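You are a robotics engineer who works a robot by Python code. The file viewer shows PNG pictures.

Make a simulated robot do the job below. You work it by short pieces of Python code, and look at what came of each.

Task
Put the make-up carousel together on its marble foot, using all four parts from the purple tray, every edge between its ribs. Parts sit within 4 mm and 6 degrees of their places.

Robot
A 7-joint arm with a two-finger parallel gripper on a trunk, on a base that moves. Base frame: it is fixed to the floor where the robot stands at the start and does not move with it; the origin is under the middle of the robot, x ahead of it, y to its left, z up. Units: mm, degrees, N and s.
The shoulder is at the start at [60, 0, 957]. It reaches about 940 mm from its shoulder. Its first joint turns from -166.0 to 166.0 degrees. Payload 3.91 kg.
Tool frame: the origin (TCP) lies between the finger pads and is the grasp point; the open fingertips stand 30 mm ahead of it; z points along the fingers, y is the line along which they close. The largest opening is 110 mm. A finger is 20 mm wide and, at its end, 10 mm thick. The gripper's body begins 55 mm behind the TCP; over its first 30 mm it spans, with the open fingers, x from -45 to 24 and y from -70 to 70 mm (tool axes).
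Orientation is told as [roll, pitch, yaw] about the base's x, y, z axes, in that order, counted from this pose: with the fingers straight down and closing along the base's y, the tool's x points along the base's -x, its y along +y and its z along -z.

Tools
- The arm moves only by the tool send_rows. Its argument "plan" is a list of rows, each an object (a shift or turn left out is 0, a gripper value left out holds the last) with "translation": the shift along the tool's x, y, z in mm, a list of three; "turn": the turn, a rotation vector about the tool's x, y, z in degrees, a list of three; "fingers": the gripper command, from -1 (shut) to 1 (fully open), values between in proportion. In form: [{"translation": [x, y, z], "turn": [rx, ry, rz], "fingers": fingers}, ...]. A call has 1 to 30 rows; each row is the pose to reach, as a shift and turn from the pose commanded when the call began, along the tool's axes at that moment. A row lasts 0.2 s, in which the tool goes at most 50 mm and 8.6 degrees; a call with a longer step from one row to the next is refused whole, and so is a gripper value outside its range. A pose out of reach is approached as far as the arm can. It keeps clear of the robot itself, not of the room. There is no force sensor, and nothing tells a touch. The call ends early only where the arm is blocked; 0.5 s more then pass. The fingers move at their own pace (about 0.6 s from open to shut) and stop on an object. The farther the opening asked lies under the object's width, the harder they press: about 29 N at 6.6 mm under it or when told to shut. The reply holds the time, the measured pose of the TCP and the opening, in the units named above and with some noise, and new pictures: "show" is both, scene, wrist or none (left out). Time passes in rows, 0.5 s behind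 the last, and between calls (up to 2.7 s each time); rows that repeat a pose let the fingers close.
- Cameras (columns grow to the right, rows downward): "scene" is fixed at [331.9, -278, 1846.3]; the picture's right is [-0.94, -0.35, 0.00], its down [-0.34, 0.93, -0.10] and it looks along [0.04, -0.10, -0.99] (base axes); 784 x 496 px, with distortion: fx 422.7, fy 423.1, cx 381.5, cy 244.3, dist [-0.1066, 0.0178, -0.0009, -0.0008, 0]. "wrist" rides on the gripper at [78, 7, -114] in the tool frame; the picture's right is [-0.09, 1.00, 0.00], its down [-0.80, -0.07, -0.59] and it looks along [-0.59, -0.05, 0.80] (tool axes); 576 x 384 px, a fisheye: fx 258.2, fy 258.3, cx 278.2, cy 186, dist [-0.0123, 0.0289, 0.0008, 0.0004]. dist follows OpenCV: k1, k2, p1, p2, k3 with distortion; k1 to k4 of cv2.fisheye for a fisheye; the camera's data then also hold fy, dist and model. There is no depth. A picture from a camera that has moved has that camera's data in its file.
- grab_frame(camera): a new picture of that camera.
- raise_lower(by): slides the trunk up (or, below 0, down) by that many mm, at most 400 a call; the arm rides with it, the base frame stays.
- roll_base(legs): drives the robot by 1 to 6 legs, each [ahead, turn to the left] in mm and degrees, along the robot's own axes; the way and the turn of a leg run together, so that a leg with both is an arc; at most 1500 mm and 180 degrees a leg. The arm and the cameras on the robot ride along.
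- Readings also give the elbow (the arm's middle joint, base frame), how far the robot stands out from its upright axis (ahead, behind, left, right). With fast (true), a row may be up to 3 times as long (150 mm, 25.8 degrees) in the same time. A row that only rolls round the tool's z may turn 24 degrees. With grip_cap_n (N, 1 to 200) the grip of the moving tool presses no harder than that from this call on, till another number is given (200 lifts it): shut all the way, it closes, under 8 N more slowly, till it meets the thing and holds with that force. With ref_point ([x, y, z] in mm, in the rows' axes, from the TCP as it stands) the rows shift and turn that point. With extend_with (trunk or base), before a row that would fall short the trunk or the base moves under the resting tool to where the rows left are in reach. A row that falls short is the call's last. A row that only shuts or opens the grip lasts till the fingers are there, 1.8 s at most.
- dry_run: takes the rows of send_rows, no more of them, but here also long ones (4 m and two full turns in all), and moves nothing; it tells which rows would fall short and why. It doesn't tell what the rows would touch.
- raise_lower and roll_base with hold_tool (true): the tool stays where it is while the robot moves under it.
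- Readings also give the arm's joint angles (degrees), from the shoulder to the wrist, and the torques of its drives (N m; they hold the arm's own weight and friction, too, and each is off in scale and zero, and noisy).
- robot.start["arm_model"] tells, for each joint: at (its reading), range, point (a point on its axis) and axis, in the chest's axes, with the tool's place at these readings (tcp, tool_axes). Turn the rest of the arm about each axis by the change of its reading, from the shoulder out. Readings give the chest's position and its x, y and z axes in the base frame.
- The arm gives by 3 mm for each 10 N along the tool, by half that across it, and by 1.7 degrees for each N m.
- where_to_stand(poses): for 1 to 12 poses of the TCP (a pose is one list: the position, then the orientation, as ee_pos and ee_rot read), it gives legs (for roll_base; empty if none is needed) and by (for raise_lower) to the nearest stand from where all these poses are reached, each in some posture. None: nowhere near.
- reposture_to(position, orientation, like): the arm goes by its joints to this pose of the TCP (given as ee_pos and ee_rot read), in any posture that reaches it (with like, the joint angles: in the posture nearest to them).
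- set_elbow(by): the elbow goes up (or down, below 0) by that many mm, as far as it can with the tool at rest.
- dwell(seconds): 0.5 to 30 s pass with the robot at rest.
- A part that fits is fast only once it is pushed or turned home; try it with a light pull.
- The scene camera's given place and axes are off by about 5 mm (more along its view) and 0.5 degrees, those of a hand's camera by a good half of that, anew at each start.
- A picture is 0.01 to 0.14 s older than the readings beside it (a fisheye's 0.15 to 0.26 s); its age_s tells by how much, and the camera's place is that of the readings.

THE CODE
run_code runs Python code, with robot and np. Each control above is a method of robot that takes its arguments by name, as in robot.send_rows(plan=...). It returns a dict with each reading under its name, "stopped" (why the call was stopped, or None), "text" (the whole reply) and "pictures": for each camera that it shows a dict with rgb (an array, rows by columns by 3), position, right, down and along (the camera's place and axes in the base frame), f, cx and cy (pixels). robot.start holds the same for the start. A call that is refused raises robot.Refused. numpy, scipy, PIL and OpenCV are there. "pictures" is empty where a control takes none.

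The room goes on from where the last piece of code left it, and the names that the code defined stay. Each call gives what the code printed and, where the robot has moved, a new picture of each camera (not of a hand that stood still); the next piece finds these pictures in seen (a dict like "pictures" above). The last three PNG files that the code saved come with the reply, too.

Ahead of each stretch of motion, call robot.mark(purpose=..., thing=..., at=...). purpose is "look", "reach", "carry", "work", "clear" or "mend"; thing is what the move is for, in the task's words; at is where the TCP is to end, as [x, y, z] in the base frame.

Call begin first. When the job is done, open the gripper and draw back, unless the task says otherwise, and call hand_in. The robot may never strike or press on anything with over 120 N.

Request:
begin()

```text
The code runs in /workdir/runs/start0.
time: 0.0
ee_pos: [-120.9, -379.7, 1031.0]
ee_rot: [-0.1, 0.1, 0.0]
grip_width: 109.9
joint angles: [125.4, 6.7, 10.8, 104.9, -1.3, 68.5, -114.1]
joint torques: [-0.39, -12.34, -0.47, -8.3, -0.05, -0.04, 0.11]
elbow: [21.0, -70.7, 1329.3]
trunk travel left (down, up): [-402.0, 208.0]
robot x, y, heading: [-0.8, 2.4, -0.1]
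stands out: [250.0, 250.0, 258.0, 450.0]
chest position: [0.5, -0.4, 956.8]
chest axes: [[1.0, 0.0, 0.0001], [0.0, 1.0, 0.0], [-0.0001, 0.0, 1.0]]
at 0 s; pictures: scene, wrist
```

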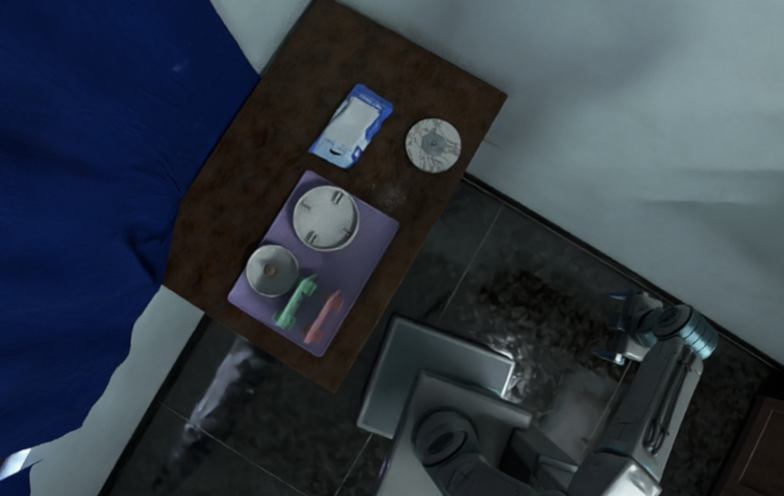

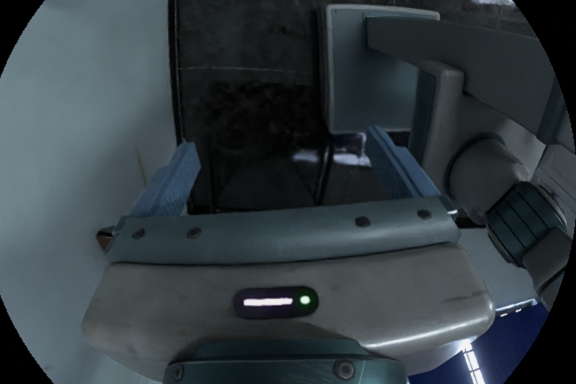

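```python
import json, cv2
from PIL import Image
s=robot.start
for k,v in s.items():
    if k=='pictures':
        for c,p in v.items():
            print(c,{kk:(vv.shape if kk=='rgb' else vv) for kk,vv in p.items()})
    else: print(k,v)
im=s['pictures']['scene']['rgb']
crop=im[150:370,210:430]
Image.fromarray(cv2.resize(crop,None,fx=5,fy=5,interpolation=cv2.INTER_CUBIC)).save('a.png')
crop=im[70:200,295:485]
Image.fromarray(cv2.resize(crop,None,fx=6,fy=6,interpolation=cv2.INTER_CUBIC)).save('b.png')
```

```text
stopped None
text time: 0.0
ee_pos: [-120.9, -379.7, 1031.0]
ee_rot: [-0.1, 0.1, 0.0]
grip_width: 109.9
joint angles: [125.4, 6.7, 10.8, 104.9, -1.3, 68.5, -114.1]
joint torques: [-0.39, -12.34, -0.47, -8.3, -0.05, -0.04, 0.11]
elbow: [21.0, -70.7, 1329.3]
trunk travel left (down, up): [-402.0, 208.0]
robot x, y, heading: [-0.8, 2.4, -0.1]
stands out: [250.0, 250.0, 258.0, 450.0]
chest position: [0.5, -0.4, 956.8]
chest axes: [[1.0, 0.0, 0.0001], [0.0, 1.0, 0.0], [-0.0001, 0.0, 1.0]]
time 0.0
ee_pos [-120.9, -379.7, 1031.0]
ee_rot [-0.1, 0.1, 0.0]
grip_width 109.9
joint angles [125.4, 6.7, 10.8, 104.9, -1.3, 68.5, -114.1]
joint torques [-0.39, -12.34, -0.47, -8.3, -0.05, -0.04, 0.11]
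elbow [21.0, -70.7, 1329.3]
trunk travel left (down, up) [-402.0, 208.0]
robot x, y, heading [-0.8, 2.4, -0.1]
stands out [250.0, 250.0, 258.0, 450.0]
chest position [0.5, -0.4, 956.8]
chest axes [[1.0, 0.0, 0.0001], [0.0, 1.0, 0.0], [-0.0001, 0.0, 1.0]]
scene {'position': array([ 331.9, -278. , 1846.3]), 'right': array([-0.9382, -0.3462,  0.    ]), 'down': array([-0.3443,  0.933 , -0.1046]), 'along': array([ 0.0362, -0.0981, -0.9945]), 'f': 422.7, 'cx': 381.5, 'cy': 244.3, 'fy': 423.1, 'dist': array([-0.1066,  0.0178, -0.0009, -0.0008,  0.    ]), 'model': 'radial', 'age_s': 0.081, 'rgb': (496, 784, 3)}
wrist {'position': array([-200.8, -373.6, 1144.5]), 'right': array([8.850e-02, 9.961e-01, 6.000e-04]), 'down': array([ 0.8016, -0.0715,  0.5936]), 'along': array([ 0.5913, -0.0519, -0.8048]), 'f': 258.2, 'cx': 278.2, 'cy': 186.0, 'fy': 258.3, 'dist': array([-0.0123,  0.0289,  0.0008,  0.0004]), 'model': 'fisheye', 'age_s': 0.237, 'rgb': (384, 576, 3)}
arm_model {'at': [125.39, 6.71, 10.85, 104.92, -1.33, 68.47, -114.08], 'range': [[-164.0, 164.0], [-84.0, 118.0], [-147.0, 147.0], [2.0, 147.0], [-164.0, 164.0], [-115.0, 115.0], [-172.0, 172.0]], 'point': [[60.0, 0.0, -159.9], [60.0, 0.0, 0.1], [52.3, -10.8, 113.3], [18.8, -70.3, 373.1], [-30.2, -177.7, 367.2], [-120.7, -379.8, 280.0], [-120.7, -379.9, 210.0]], 'axis': [[-0.0001, 0.0, -1.0], [0.8153, -0.5791, 0.0], [-0.0676, -0.0953, 0.9932], [0.9089, -0.4163, 0.022], [-0.3801, -0.8492, -0.3665], [0.9127, -0.4087, 0.0003], [0.0001, -0.0007, -1.0]], 'slides': [False, False, False, False, False, False, False], 'tcp': [-120.7, -380.0, 75.0], 'tool_axes': [[-1.0, 0.0008, -0.0001], [0.0008, 1.0, -0.0007], [0.0001, -0.0007, -1.0]]}
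at 0 s; pictures: a.png, b.png
```

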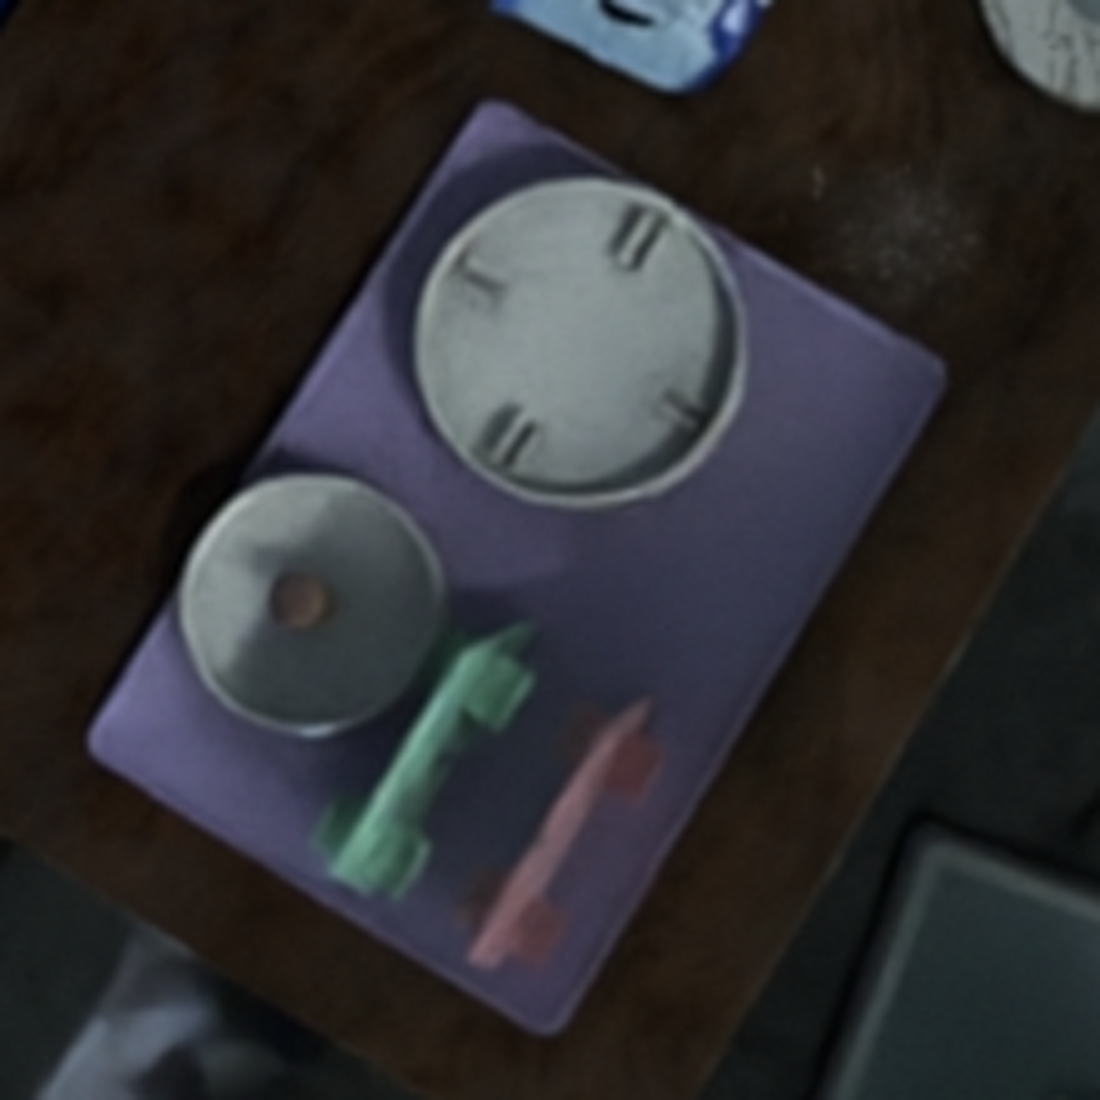

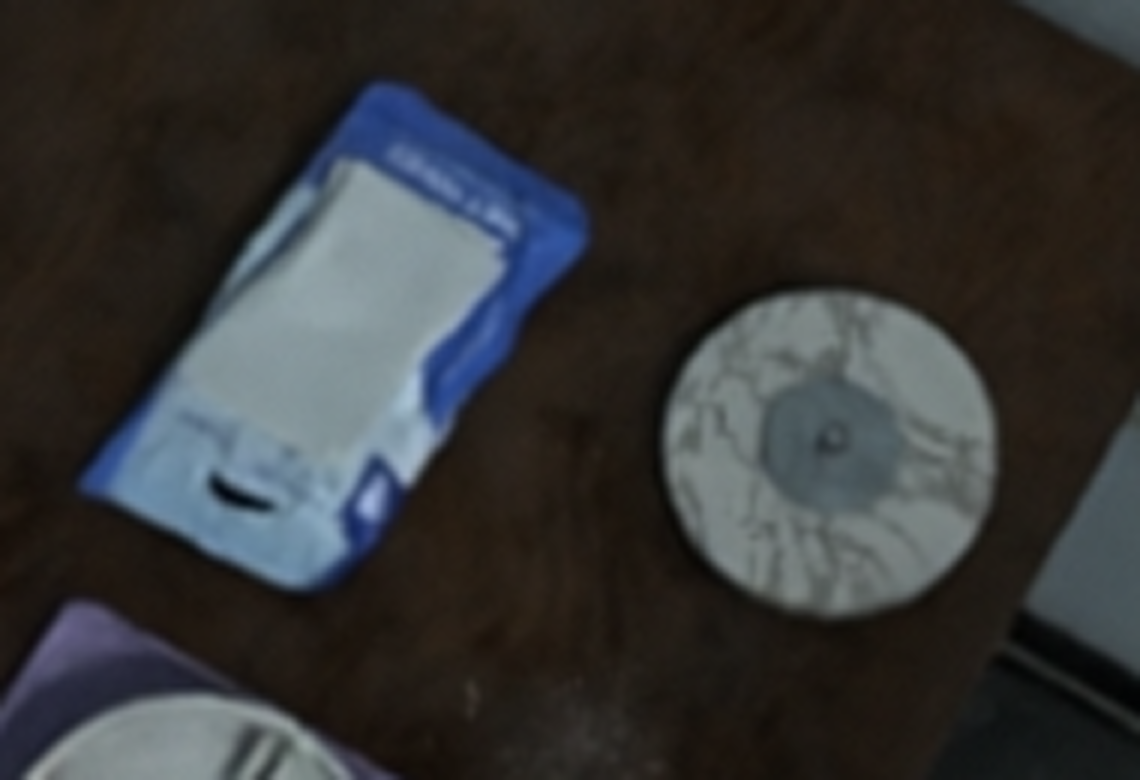

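```python
def grab(cam,n=6):
    ims=[];p=None
    for i in range(n):
        r=robot.grab_frame(camera=cam)
        p=r['pictures'][cam]; ims.append(p['rgb'].astype(np.float32))
    q=dict(p); q['rgb']=np.mean(ims,0)
    return q
def show(img,name,box=None,z=4,gamma=1.0,gain=1.0):
    img=np.asarray(img,np.float32)
    if box is not None:
        x0,y0,x1,y1=box; img=img[y0:y1,x0:x1]
    img=cv2.resize(img,None,fx=z,fy=z,interpolation=cv2.INTER_CUBIC)
    img=np.clip(img*gain/255,0,1)**gamma*255
    Image.fromarray(img.astype(np.uint8)).save(name)
S0=grab('scene',12)
show(S0['rgb'],'a.png',(235,235,355,355),9,0.75,1.3)
show(S0['rgb'],'b.png',(280,170,375,265),10,0.9,1.3)
show(S0['rgb'],'c.png',None,2,0.6,1.2)
print(robot.grab_frame(camera='scene')['text'])
```

```text
taken
at 0 s; pictures: a.png, b.png, c.png
```

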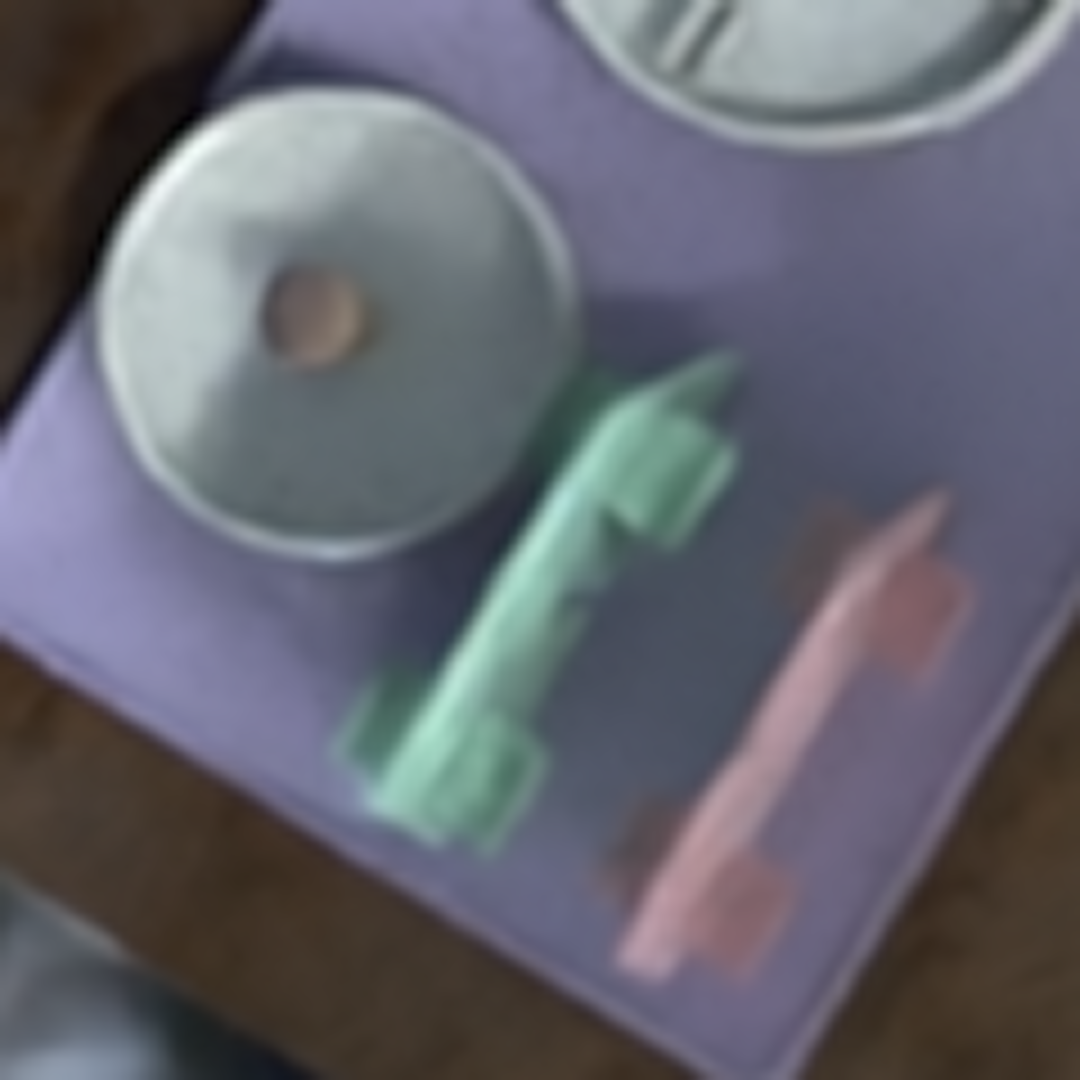

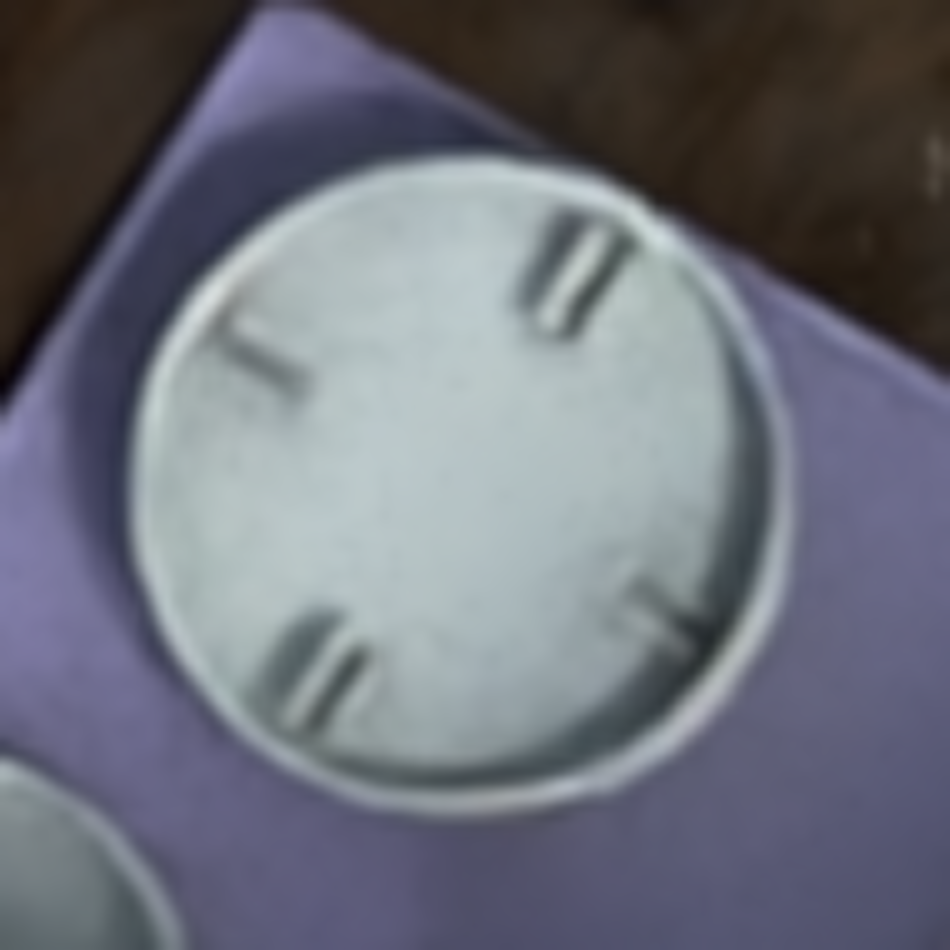

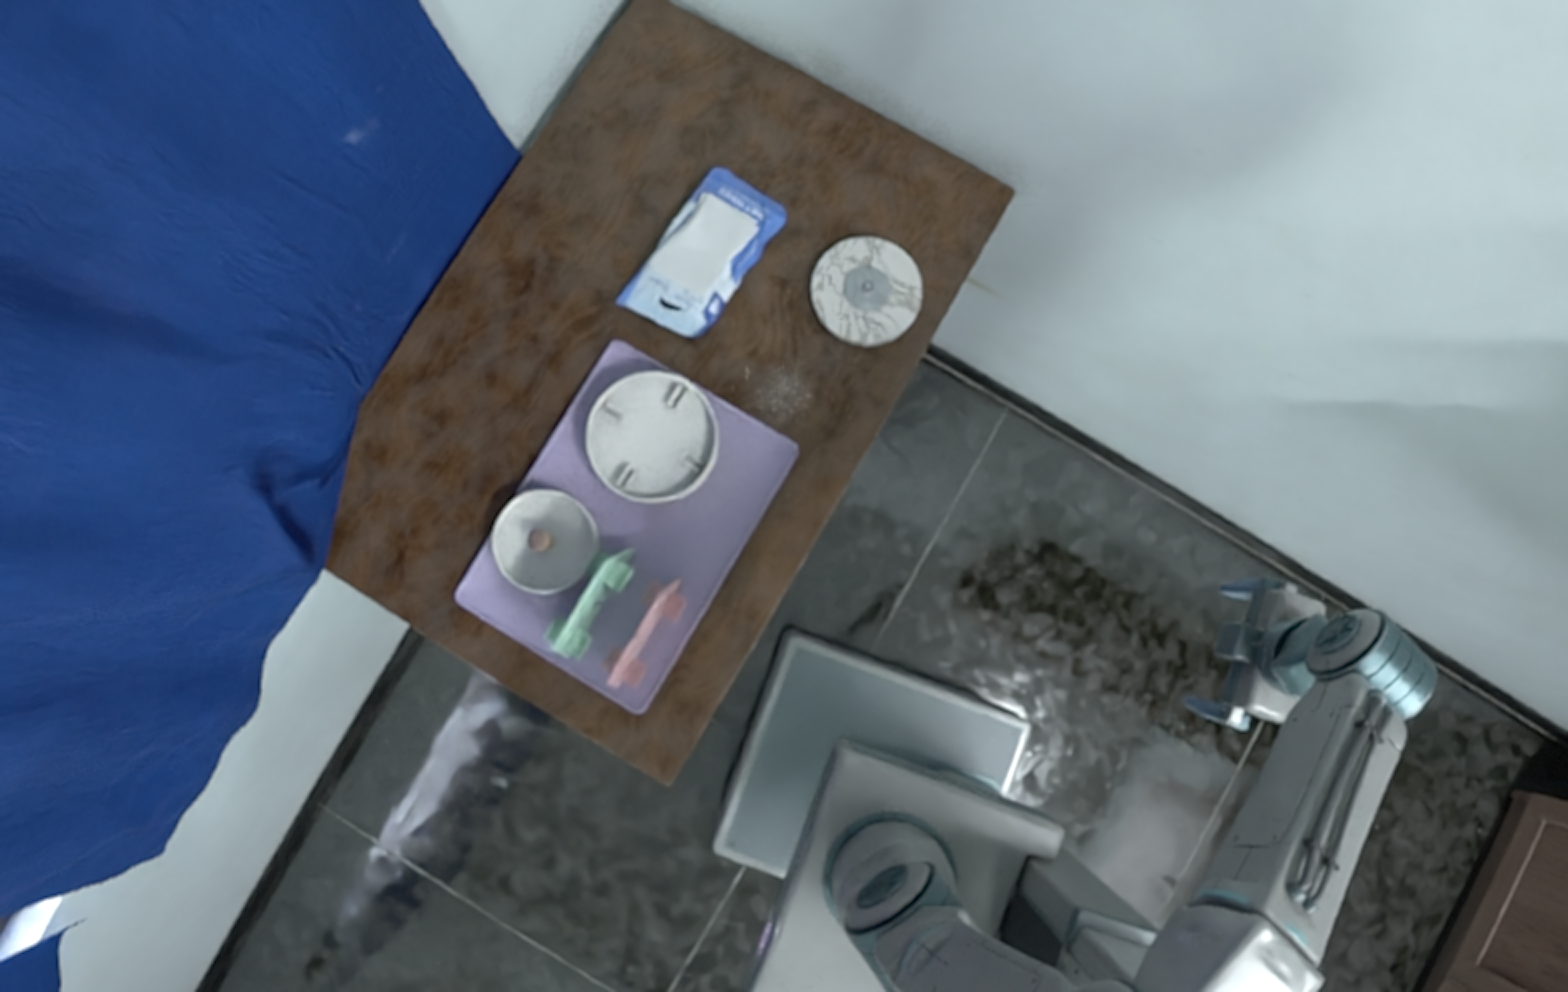

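```python
from scipy.spatial.transform import Rotation as Rot
from scipy.optimize import least_squares
def camR(p):
    R=np.array([p['right'],p['down'],p['along']],float).T
    U,_,Vt=np.linalg.svd(R); return U@Vt
def Kof(p): return np.array([[p['f'],0,p['cx']],[0,p['fy'],p['cy']],[0,0,1.]])
def rays(p,uv):
    uv=np.array(uv,float).reshape(-1,1,2)
    if p['model']=='fisheye':
        n=cv2.fisheye.undistortPoints(uv,Kof(p),np.array(p['dist'],float))
    else:
        n=cv2.undistortPointsIter(uv,Kof(p),np.array(p['dist'],float),None,None,(3,50,1e-9))
    n=n.reshape(-1,2); d=np.c_[n,np.ones(len(n))]@camR(p).T
    return d/np.linalg.norm(d,axis=1,keepdims=True)
def onz(p,uv,z):
    d=rays(p,uv); o=np.array(p['position'],float)
    return o+d*((z-o[2])/d[:,2])[:,None]
def proj(p,X):
    X=np.array(X,float).reshape(-1,3); c=(X-np.array(p['position'],float))@camR(p)
    k=p['dist']
    if p['model']=='fisheye':
        r=np.hypot(c[:,0],c[:,1]); th=np.arctan2(r,c[:,2])
        td=th*(1+k[0]*th**2+k[1]*th**4+k[2]*th**6+k[3]*th**8)
        x=c[:,0]/np.maximum(r,1e-9)*td; y=c[:,1]/np.maximum(r,1e-9)*td
    else:
        a=c[:,0]/c[:,2]; b=c[:,1]/c[:,2]; r2=a*a+b*b; g=1+k[0]*r2+k[1]*r2**2+k[4]*r2**3
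        x=a*g+2*k[2]*a*b+k[3]*(r2+2*a*a); y=b*g+k[2]*(r2+2*b*b)+2*k[3]*a*b
    return np.c_[p['f']*x+p['cx'],p['fy']*y+p['cy']]
pts={'foot':(433.5,143.5),'footL':(405.5,145),'footR':(461.5,145),'dish':(326,218),'dishL':(293,218),'dishR':(359,218),'lid':(272.5,270.5),'lidL':(245.5,270),'lidR':(299,270),
'g1':(303,281),'g2':(278,325),'p1':(328,300),'p2':(307,342),'tA':(507,95),'tB':(335,392),'tC':(164,284),'tD':(320,-2),'trA':(308,170),'trB':(400,222),'trC':(320,357),'trD':(227,299),'wipe':(350,125)}
for z in (700,750,800,850):
    print(z,{k:np.round(onz(S0,v,z)[0,:2]).tolist() for k,v in pts.items()})
print('floor',onz(S0,[(465,174),(784,372),(205,314),(100,494),(394,314),(514,357),(358,427)],0))
```

```text
700 {'foot': [335.0, -710.0], 'footL': [407.0, -678.0], 'footR': [259.0, -733.0], 'dish': [542.0, -406.0], 'dishL': [628.0, -375.0], 'dishR': [457.0, -438.0], 'lid': [628.0, -221.0], 'lidL': [699.0, -196.0], 'lidR': [560.0, -247.0], 'g1': [539.0, -223.0], 'g2': [560.0, -89.0], 'p1': [457.0, -199.0], 'p2': [470.0, -74.0], 'tA': [182.0, -925.0], 'tB': [353.0, 23.0], 'tC': [902.0, -78.0], 'tD': [807.0, -1029.0], 'trA': [639.0, -516.0], 'trB': [347.0, -466.0], 'trC': [423.0, -49.0], 'trD': [718.0, -104.0], 'wipe': [575.0, -679.0]}
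750 {'foot': [335.0, -691.0], 'footL': [404.0, -660.0], 'footR': [262.0, -714.0], 'dish': [533.0, -401.0], 'dishL': [615.0, -371.0], 'dishR': [451.0, -431.0], 'lid': [615.0, -223.0], 'lidL': [683.0, -199.0], 'lidR': [550.0, -249.0], 'g1': [530.0, -226.0], 'g2': [550.0, -97.0], 'p1': [451.0, -203.0], 'p2': [464.0, -83.0], 'tA': [189.0, -897.0], 'tB': [352.0, 10.0], 'tC': [877.0, -86.0], 'tD': [786.0, -996.0], 'trA': [625.0, -505.0], 'trB': [347.0, -458.0], 'trC': [419.0, -59.0], 'trD': [701.0, -112.0], 'wipe': [564.0, -661.0]}
800 {'foot': [335.0, -672.0], 'footL': [401.0, -643.0], 'footR': [265.0, -694.0], 'dish': [524.0, -395.0], 'dishL': [602.0, -366.0], 'dishR': [446.0, -424.0], 'lid': [602.0, -226.0], 'lidL': [667.0, -203.0], 'lidR': [540.0, -250.0], 'g1': [521.0, -228.0], 'g2': [540.0, -105.0], 'p1': [446.0, -206.0], 'p2': [458.0, -92.0], 'tA': [195.0, -869.0], 'tB': [351.0, -3.0], 'tC': [852.0, -95.0], 'tD': [765.0, -963.0], 'trA': [612.0, -495.0], 'trB': [346.0, -450.0], 'trC': [415.0, -69.0], 'trD': [684.0, -119.0], 'wipe': [554.0, -644.0]}
850 {'foot': [334.0, -653.0], 'footL': [397.0, -625.0], 'footR': [269.0, -674.0], 'dish': [514.0, -390.0], 'dishL': [589.0, -362.0], 'dishR': [440.0, -417.0], 'lid': [589.0, -228.0], 'lidL': [651.0, -206.0], 'lidR': [530.0, -251.0], 'g1': [512.0, -231.0], 'g2': [530.0, -114.0], 'p1': [440.0, -210.0], 'p2': [452.0, -101.0], 'tA': [202.0, -840.0], 'tB': [350.0, -16.0], 'tC': [827.0, -104.0], 'tD': [745.0, -930.0], 'trA': [598.0, -485.0], 'trB': [345.0, -442.0], 'trC': [411.0, -79.0], 'trD': [667.0, -127.0], 'wipe': [543.0, -626.0]}
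floor [[ 1.56334539e+02 -8.88567896e+02  0.00000000e+00]
 [-1.61039468e+03 -5.49026602e+02  2.27373675e-13]
 [ 1.02191600e+03  9.91171372e+01  0.00000000e+00]
 [ 1.19379485e+03  1.03642326e+03  0.00000000e+00]
 [ 2.43274836e+02 -1.94347213e+02  0.00000000e+00]
 [-3.13047441e+02 -1.97260342e+02  0.00000000e+00]
 [ 2.20830950e+02  3.13206845e+02  0.00000000e+00]]
at 0 s; pictures: none, as the robot has not moved
```

```python
W0=grab('wrist',8)
show(W0['rgb'],'a.png',None,2.5,0.5,1.3)
poses=[[335,-691,800,0,0,-45],[335,-691,1020,0,0,-45],[335,-691,1020,0,0,-100],[615,-223,800,0,0,0],[457,-143,850,0,0,-100],[540,-160,980,0,0,-100],[533,-401,780,0,0,-45]]
r=robot.where_to_stand(poses=poses); print(r)
for z in (150,200,250,300,350): print(z,np.round(onz(S0,[(395,313),(357,426.5),(515,359)],z)[:,:2]).tolist(), np.round(onz(W0,[(323,5),(329,133),(438,12)],z)[:,:2]).tolist())
print(np.round(onz(W0,[(176,5),(182,140),(213,205),(320,203),(190,68),(320,70)],0)))
```

```text
{'stopped': None, 'text': 'legs: [[0.0, -71.6], [237.2, 0.0], [0.0, 71.6]]\nby: 0.0', 'legs': [[0.0, -71.6], [237.2, 0.0], [0.0, 71.6]], 'by': 0.0, 'pictures': {}}
150 [[248.0, -206.0], [234.0, 265.0], [-267.0, -198.0]] [[-257.0, -207.0], [270.0, -197.0], [-263.0, 265.0]]
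200 [[251.0, -208.0], [237.0, 249.0], [-250.0, -200.0]] [[-254.0, -216.0], [246.0, -206.0], [-260.0, 233.0]]
250 [[253.0, -210.0], [240.0, 233.0], [-232.0, -202.0]] [[-251.0, -224.0], [222.0, -215.0], [-257.0, 201.0]]
300 [[256.0, -213.0], [243.0, 217.0], [-214.0, -205.0]] [[-248.0, -232.0], [199.0, -224.0], [-254.0, 169.0]]
350 [[258.0, -215.0], [246.0, 201.0], [-197.0, -207.0]] [[-245.0, -241.0], [175.0, -233.0], [-250.0, 137.0]]
[[-350. -795.    0.]
 [ 304. -914.    0.]
 [ 746. -848.    0.]
 [ 785. -215.    0.]
 [ -51. -784.    0.]
 [  25. -208.    0.]]
at 0 s; pictures: scene, wrist, a.png
```

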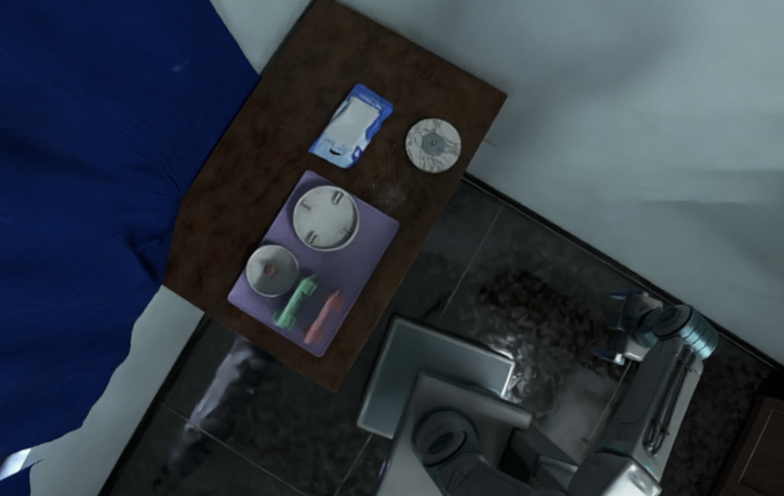

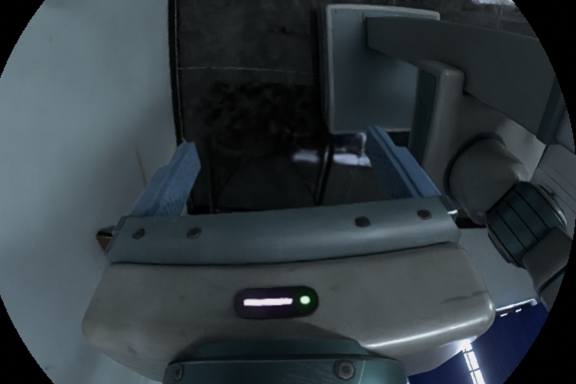

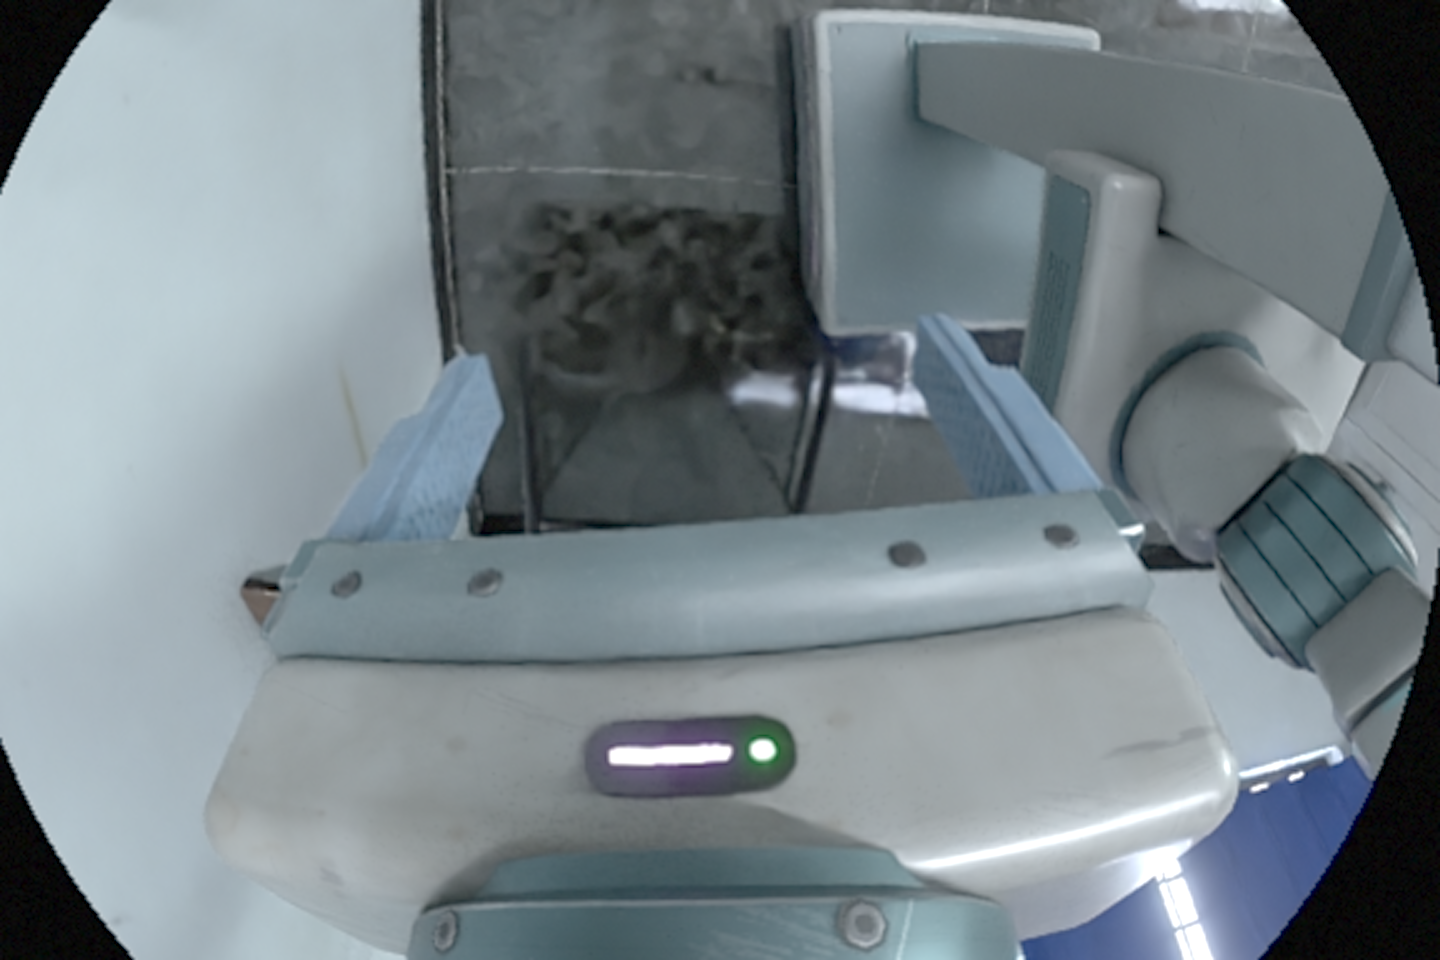

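```python
show(W0['rgb'],'a.png',(170,100,390,220),6,0.45,1.5)
for uv in [(331,140),(328,155),(318,203),(210,136),(213,205)]:
    print(uv,[np.round(onz(W0,uv,z)[0,:2]).tolist() for z in (0,100,200,300,400,500,600)])
d=rays(W0,(98,232)); o=W0['position']; d2=rays(S0,(507,95)); o2=S0['position']
def tri(obs):
    A=np.zeros((3,3));b=np.zeros(3)
    for p,uv in obs:
        d=rays(p,uv)[0];M=np.eye(3)-np.outer(d,d);A+=M;b+=M@np.array(p['position'])
    X=np.linalg.solve(A,b); return X,[np.round(proj(p,X)[0]-uv,1).tolist() for p,uv in obs]
print(tri([(W0,(98,234)),(S0,(507,95))]))
```

```text
(331, 140) [[380.0, -160.0], [329.0, -179.0], [279.0, -198.0], [228.0, -216.0], [177.0, -235.0], [126.0, -254.0], [76.0, -272.0]]
(328, 155) [[466.0, -175.0], [407.0, -192.0], [349.0, -210.0], [291.0, -227.0], [233.0, -244.0], [174.0, -262.0], [116.0, -279.0]]
(318, 203) [[784.0, -227.0], [698.0, -239.0], [612.0, -252.0], [526.0, -265.0], [440.0, -278.0], [354.0, -291.0], [268.0, -304.0]]
(210, 136) [[302.0, -758.0], [258.0, -725.0], [214.0, -691.0], [170.0, -658.0], [126.0, -624.0], [82.0, -590.0], [38.0, -557.0]]
(213, 205) [[746.0, -848.0], [663.0, -806.0], [580.0, -765.0], [498.0, -724.0], [415.0, -682.0], [332.0, -641.0], [250.0, -599.0]]
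(array([ 191.1566844 , -887.13984345,  767.39013885]), [[0.1, 0.0], [0.0, -0.0]])
at 0 s; pictures: a.png
```

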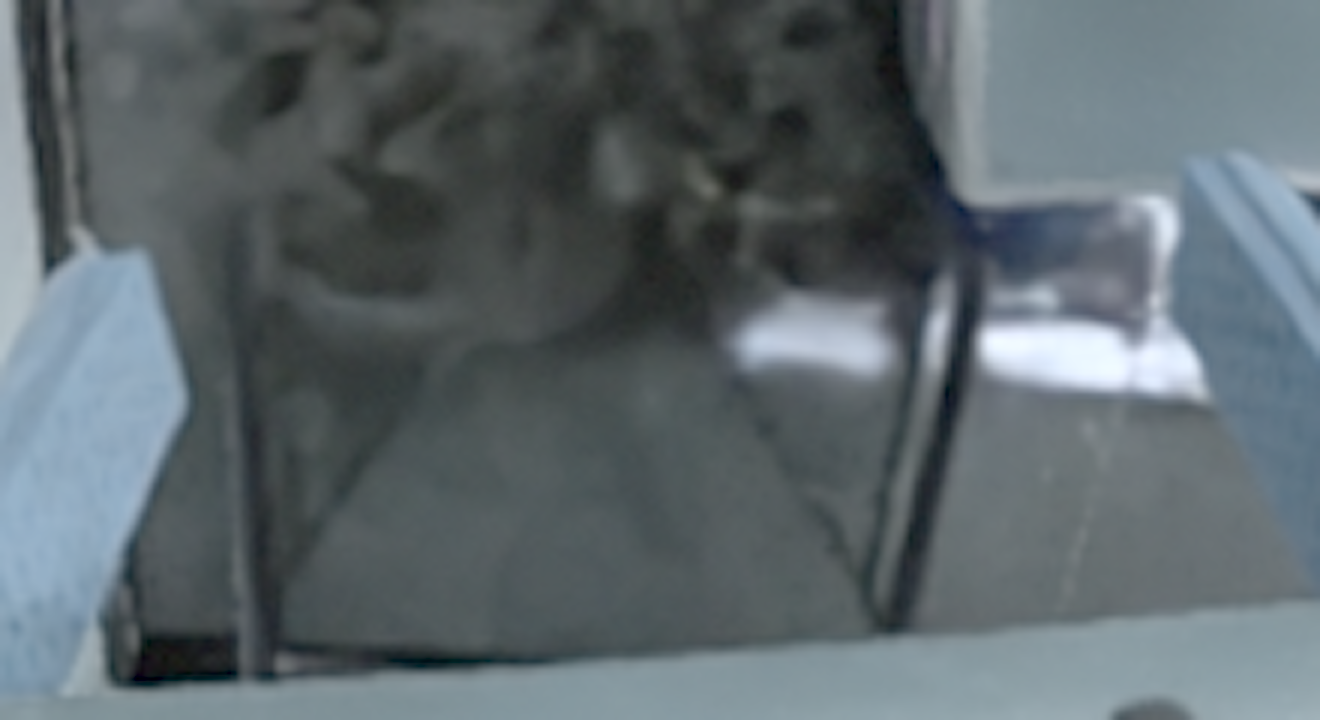

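```python
for z in (0,400,800,1000): print(z,np.round(onz(S0,[(757,396),(783,405),(712,494),(783,372)],z)[:,:2]).tolist())
show(S0['rgb'],'a.png',(584,296,784,496),5,0.5,1.3)
R0=np.diag([-1.,1,-1])
def Rof(rpy): return Rot.from_euler('xyz',rpy,degrees=True).as_matrix()@R0
def rpyof(R): return Rot.from_matrix(R@R0).as_euler('xyz',degrees=True)
# arm model
am=robot.start['arm_model']
def fk(q):
    T=np.eye(4)
    for i in range(7):
        a=np.array(am['axis'][i]);a=a/np.linalg.norm(a);pt=np.array(am['point'][i])
        Ri=Rot.from_rotvec(a*np.radians(q[i]-am['at'][i])).as_matrix()
        Ti=np.eye(4);Ti[:3,:3]=Ri;Ti[:3,3]=pt-Ri@pt
        T=T@Ti
    return T[:3,:3]@np.array(am['tcp'])+T[:3,3], T[:3,:3]@np.array(am['tool_axes']).T
print(fk([0,0,0,90,0,90,0]))
```

```text
0 [[-1501.0, -398.0], [-1653.0, -400.0], [-1424.0, 96.0], [-1605.0, -547.0]]
400 [[-1104.0, -372.0], [-1223.0, -373.0], [-1044.0, 15.0], [-1185.0, -489.0]]
800 [[-707.0, -346.0], [-793.0, -347.0], [-663.0, -66.0], [-766.0, -431.0]]
1000 [[-508.0, -333.0], [-578.0, -334.0], [-473.0, -107.0], [-556.0, -401.0]]
(array([4.47823327e+02, 1.73332757e-02, 2.12817407e+02]), array([[-1.00000032e+00,  5.06259380e-05,  2.97449212e-05],
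       [ 5.06981139e-05,  1.00000056e+00,  7.50560755e-05],
       [-2.91811184e-05,  7.49776049e-05, -1.00000025e+00]]))
at 0 s; pictures: a.png
```

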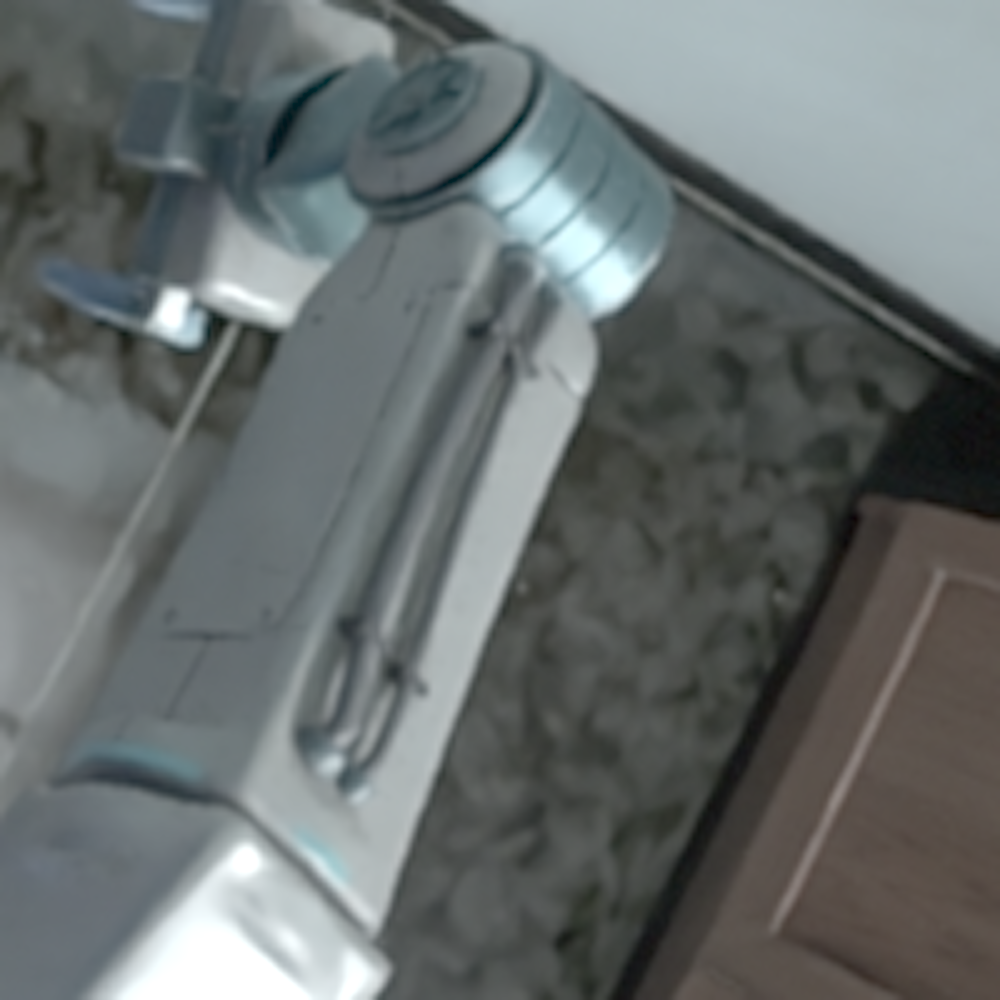

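```python
robot.mark(purpose='reach',thing='round dish of the carousel on the purple tray',at=[533,-401,900])
r=robot.roll_base(legs=[[0,-94],[270,0],[0,64]])
print(r['text'])
```

```text
time: 8.7
ee_pos: [-297.0, -548.9, 1031.8]
ee_rot: [0.0, -0.1, -27.9]
grip_width: 109.9
joint angles: [125.3, 6.7, 10.7, 105.0, -1.3, 68.4, -114.1]
joint torques: [0.13, -12.58, -0.49, -8.16, 0.05, -0.13, 0.1]
elbow: [-31.7, -338.5, 1329.7]
trunk travel left (down, up): [-402.0, 208.0]
robot x, y, heading: [-11.1, -272.8, -28.1]
stands out: [253.0, 253.0, 258.0, 450.0]
chest position: [-11.9, -268.9, 956.9]
chest axes: [[0.8831, -0.4692, 0.0001], [0.4692, 0.8831, 0.0], [-0.0001, 0.0001, 1.0]]
at 9 s; pictures: scene, wrist
```

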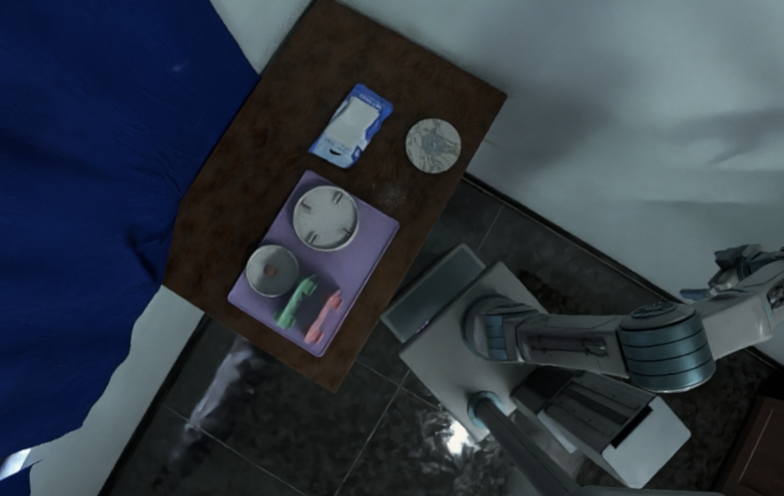

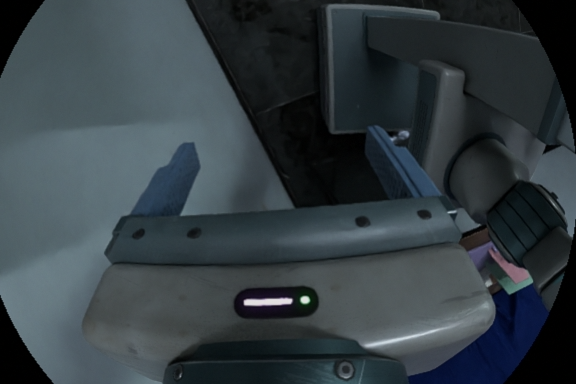

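```python
from scipy.interpolate import CubicSpline, PchipInterpolator
from scipy.spatial.transform import Slerp
CMD={'P':np.array(r['ee_pos'],float),'R':Rof(r['ee_rot']),'f':1.0}
LOG=[]
def fing(w): return float(np.clip(w/55.0-1,-1,1))
def mkpath(wps,v=44.,w=7.5,nmin=2,ease=True):
    # wps: list of (P,rpy or R); smooth path from the commanded pose
    Ps=[CMD['P']]+[np.array(p,float) for p,_ in wps]
    Rs=[CMD['R']]+[(Rof(o) if np.ndim(o)==1 else np.array(o)) for _,o in wps]
    rv=[Rot.from_matrix(Rs[0].T@R).as_rotvec() for R in Rs]
    d=[max(np.linalg.norm(Ps[i+1]-Ps[i])/v,np.degrees(Rot.from_matrix(Rs[i].T@Rs[i+1]).magnitude())/w,1e-3) for i in range(len(wps))]
    s=np.r_[0,np.cumsum(d)]
    fP=PchipInterpolator(s,np.array(Ps)); fR=PchipInterpolator(s,np.array(rv))
    ss=np.linspace(0,s[-1],600); PP=fP(ss); RR=fR(ss)
    dl=np.maximum(np.linalg.norm(np.diff(PP,axis=0),axis=1)/v,np.degrees(np.linalg.norm(np.diff(RR,axis=0),axis=1))/w)+1e-9
    L=np.r_[0,np.cumsum(dl)]
    n=max(nmin,int(np.ceil(L[-1]+(2 if ease else 0))))
    wt=np.ones(n)
    if ease and n>=4: wt[0]=.35;wt[1]=.8;wt[-1]=.25;wt[-2]=.65
    u=np.cumsum(wt)/wt.sum()*L[-1]
    si=np.interp(u,L,ss)
    return [(fP(x),Rs[0]@Rot.from_rotvec(fR(x)).as_matrix()) for x in si]
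def torows(path,fs=None):
    rows=[]
    for i,(P,R) in enumerate(path):
        row={'translation':(CMD['R'].T@(P-CMD['P'])).tolist(),'turn':np.degrees(Rot.from_matrix(CMD['R'].T@R).as_rotvec()).tolist()}
        if fs is not None and fs[i] is not None: row['fingers']=float(fs[i])
        rows.append(row)
    return rows
def brief(r):
    print('t',r['time'],'pos',r['ee_pos'],'rot',r['ee_rot'],'w',r['grip_width'],'stopped',r['stopped'])
    print('  q',r['joint angles'],'tau',r['joint torques'],'chest z',r['chest position'][2])
def send(path,fs=None,**kw):
    rows=torows(path,fs)
    r=robot.send_rows(plan=rows,**kw)
    CMD['P'],CMD['R']=np.array(path[-1][0]),np.array(path[-1][1])
    LOG.append(r); brief(r)
    print('  meas-cmd',np.round(np.array(r['ee_pos'])-CMD['P'],1),np.round(np.degrees(Rot.from_matrix(Rof(r['ee_rot'])@CMD['R'].T).as_rotvec()),2))
    if r['stopped']: print(r['text'])
    return r
def go(wps,width=None,v=44.,w=7.5,nmin=2,dry=False,**kw):
    path=mkpath(wps,v,w,nmin)
    fs=None if width is None else [fing(width)]*len(path)
    if dry:
        print(len(path),robot.dry_run(plan=torows(path,fs))['text']); return
    return send(path,fs,**kw)
wp=[([-150,-660,1020],[0,0,-28]),([60,-710,980],[0,0,-25]),([285,-680,900],[0,0,-15])]
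go(wp,dry=True)
```

```text
17 every row is in reach
at 9 s; pictures: scene, wrist
```

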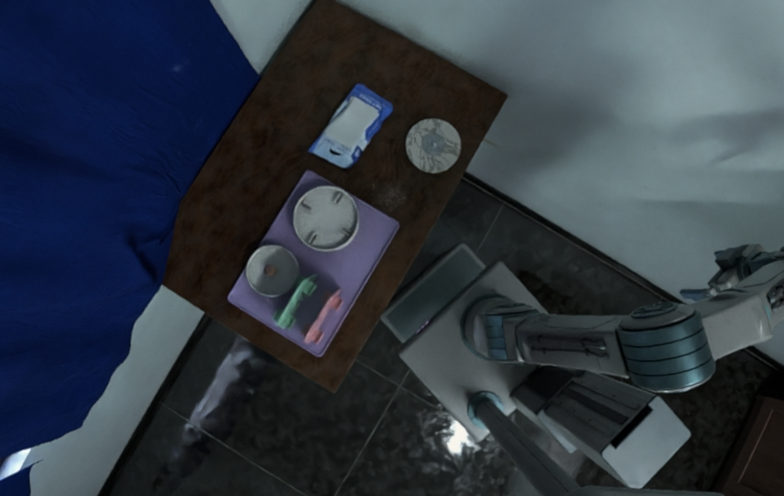

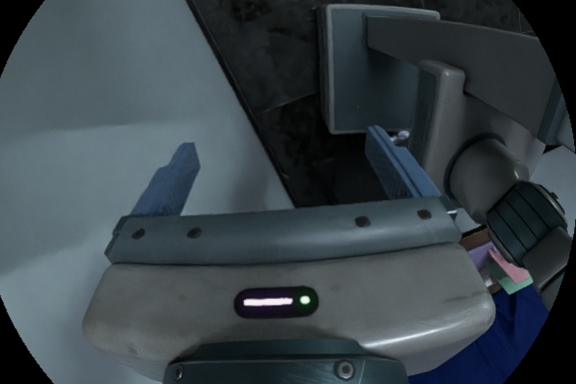

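```python
robot.mark(purpose='reach',thing='round dish on the purple tray, passing over the marble foot',at=[285,-670,900])
wp=[([-150,-645,1020],[0,0,-28]),([60,-690,980],[0,0,-23]),([285,-670,900],[0,0,-15])]
r=go(wp)
W1=grab('wrist',8); 
show(W1['rgb'],'a.png',None,2.5,0.7,1.3)
print({k:v for k,v in W1.items() if k!='rgb'})
```

```text
t 12.5 pos [286.2, -671.1, 899.1] rot [-0.2, 0.2, -15.0] w 109.9 stopped None
  q [62.1, 23.2, 41.1, 112.2, -19.7, 51.6, -23.9] tau [0.13, -14.58, 1.81, -6.4, -0.04, -0.05, 0.06] chest z 957.2
  meas-cmd [ 1.2 -1.1 -0.9] [-0.14  0.24  0.  ]
{'position': array([ 213.3, -642.7, 1014.3]), 'right': array([ 0.3427,  0.9395, -0.0039]), 'down': array([ 0.758, -0.274,  0.592]), 'along': array([ 0.5551, -0.2058, -0.806 ]), 'f': 258.2, 'cx': 278.2, 'cy': 186.0, 'fy': 258.3, 'dist': array([-0.0123,  0.0289,  0.0008,  0.0004]), 'model': 'fisheye', 'age_s': 0.25}
at 12 s; pictures: scene, wrist, a.png
```

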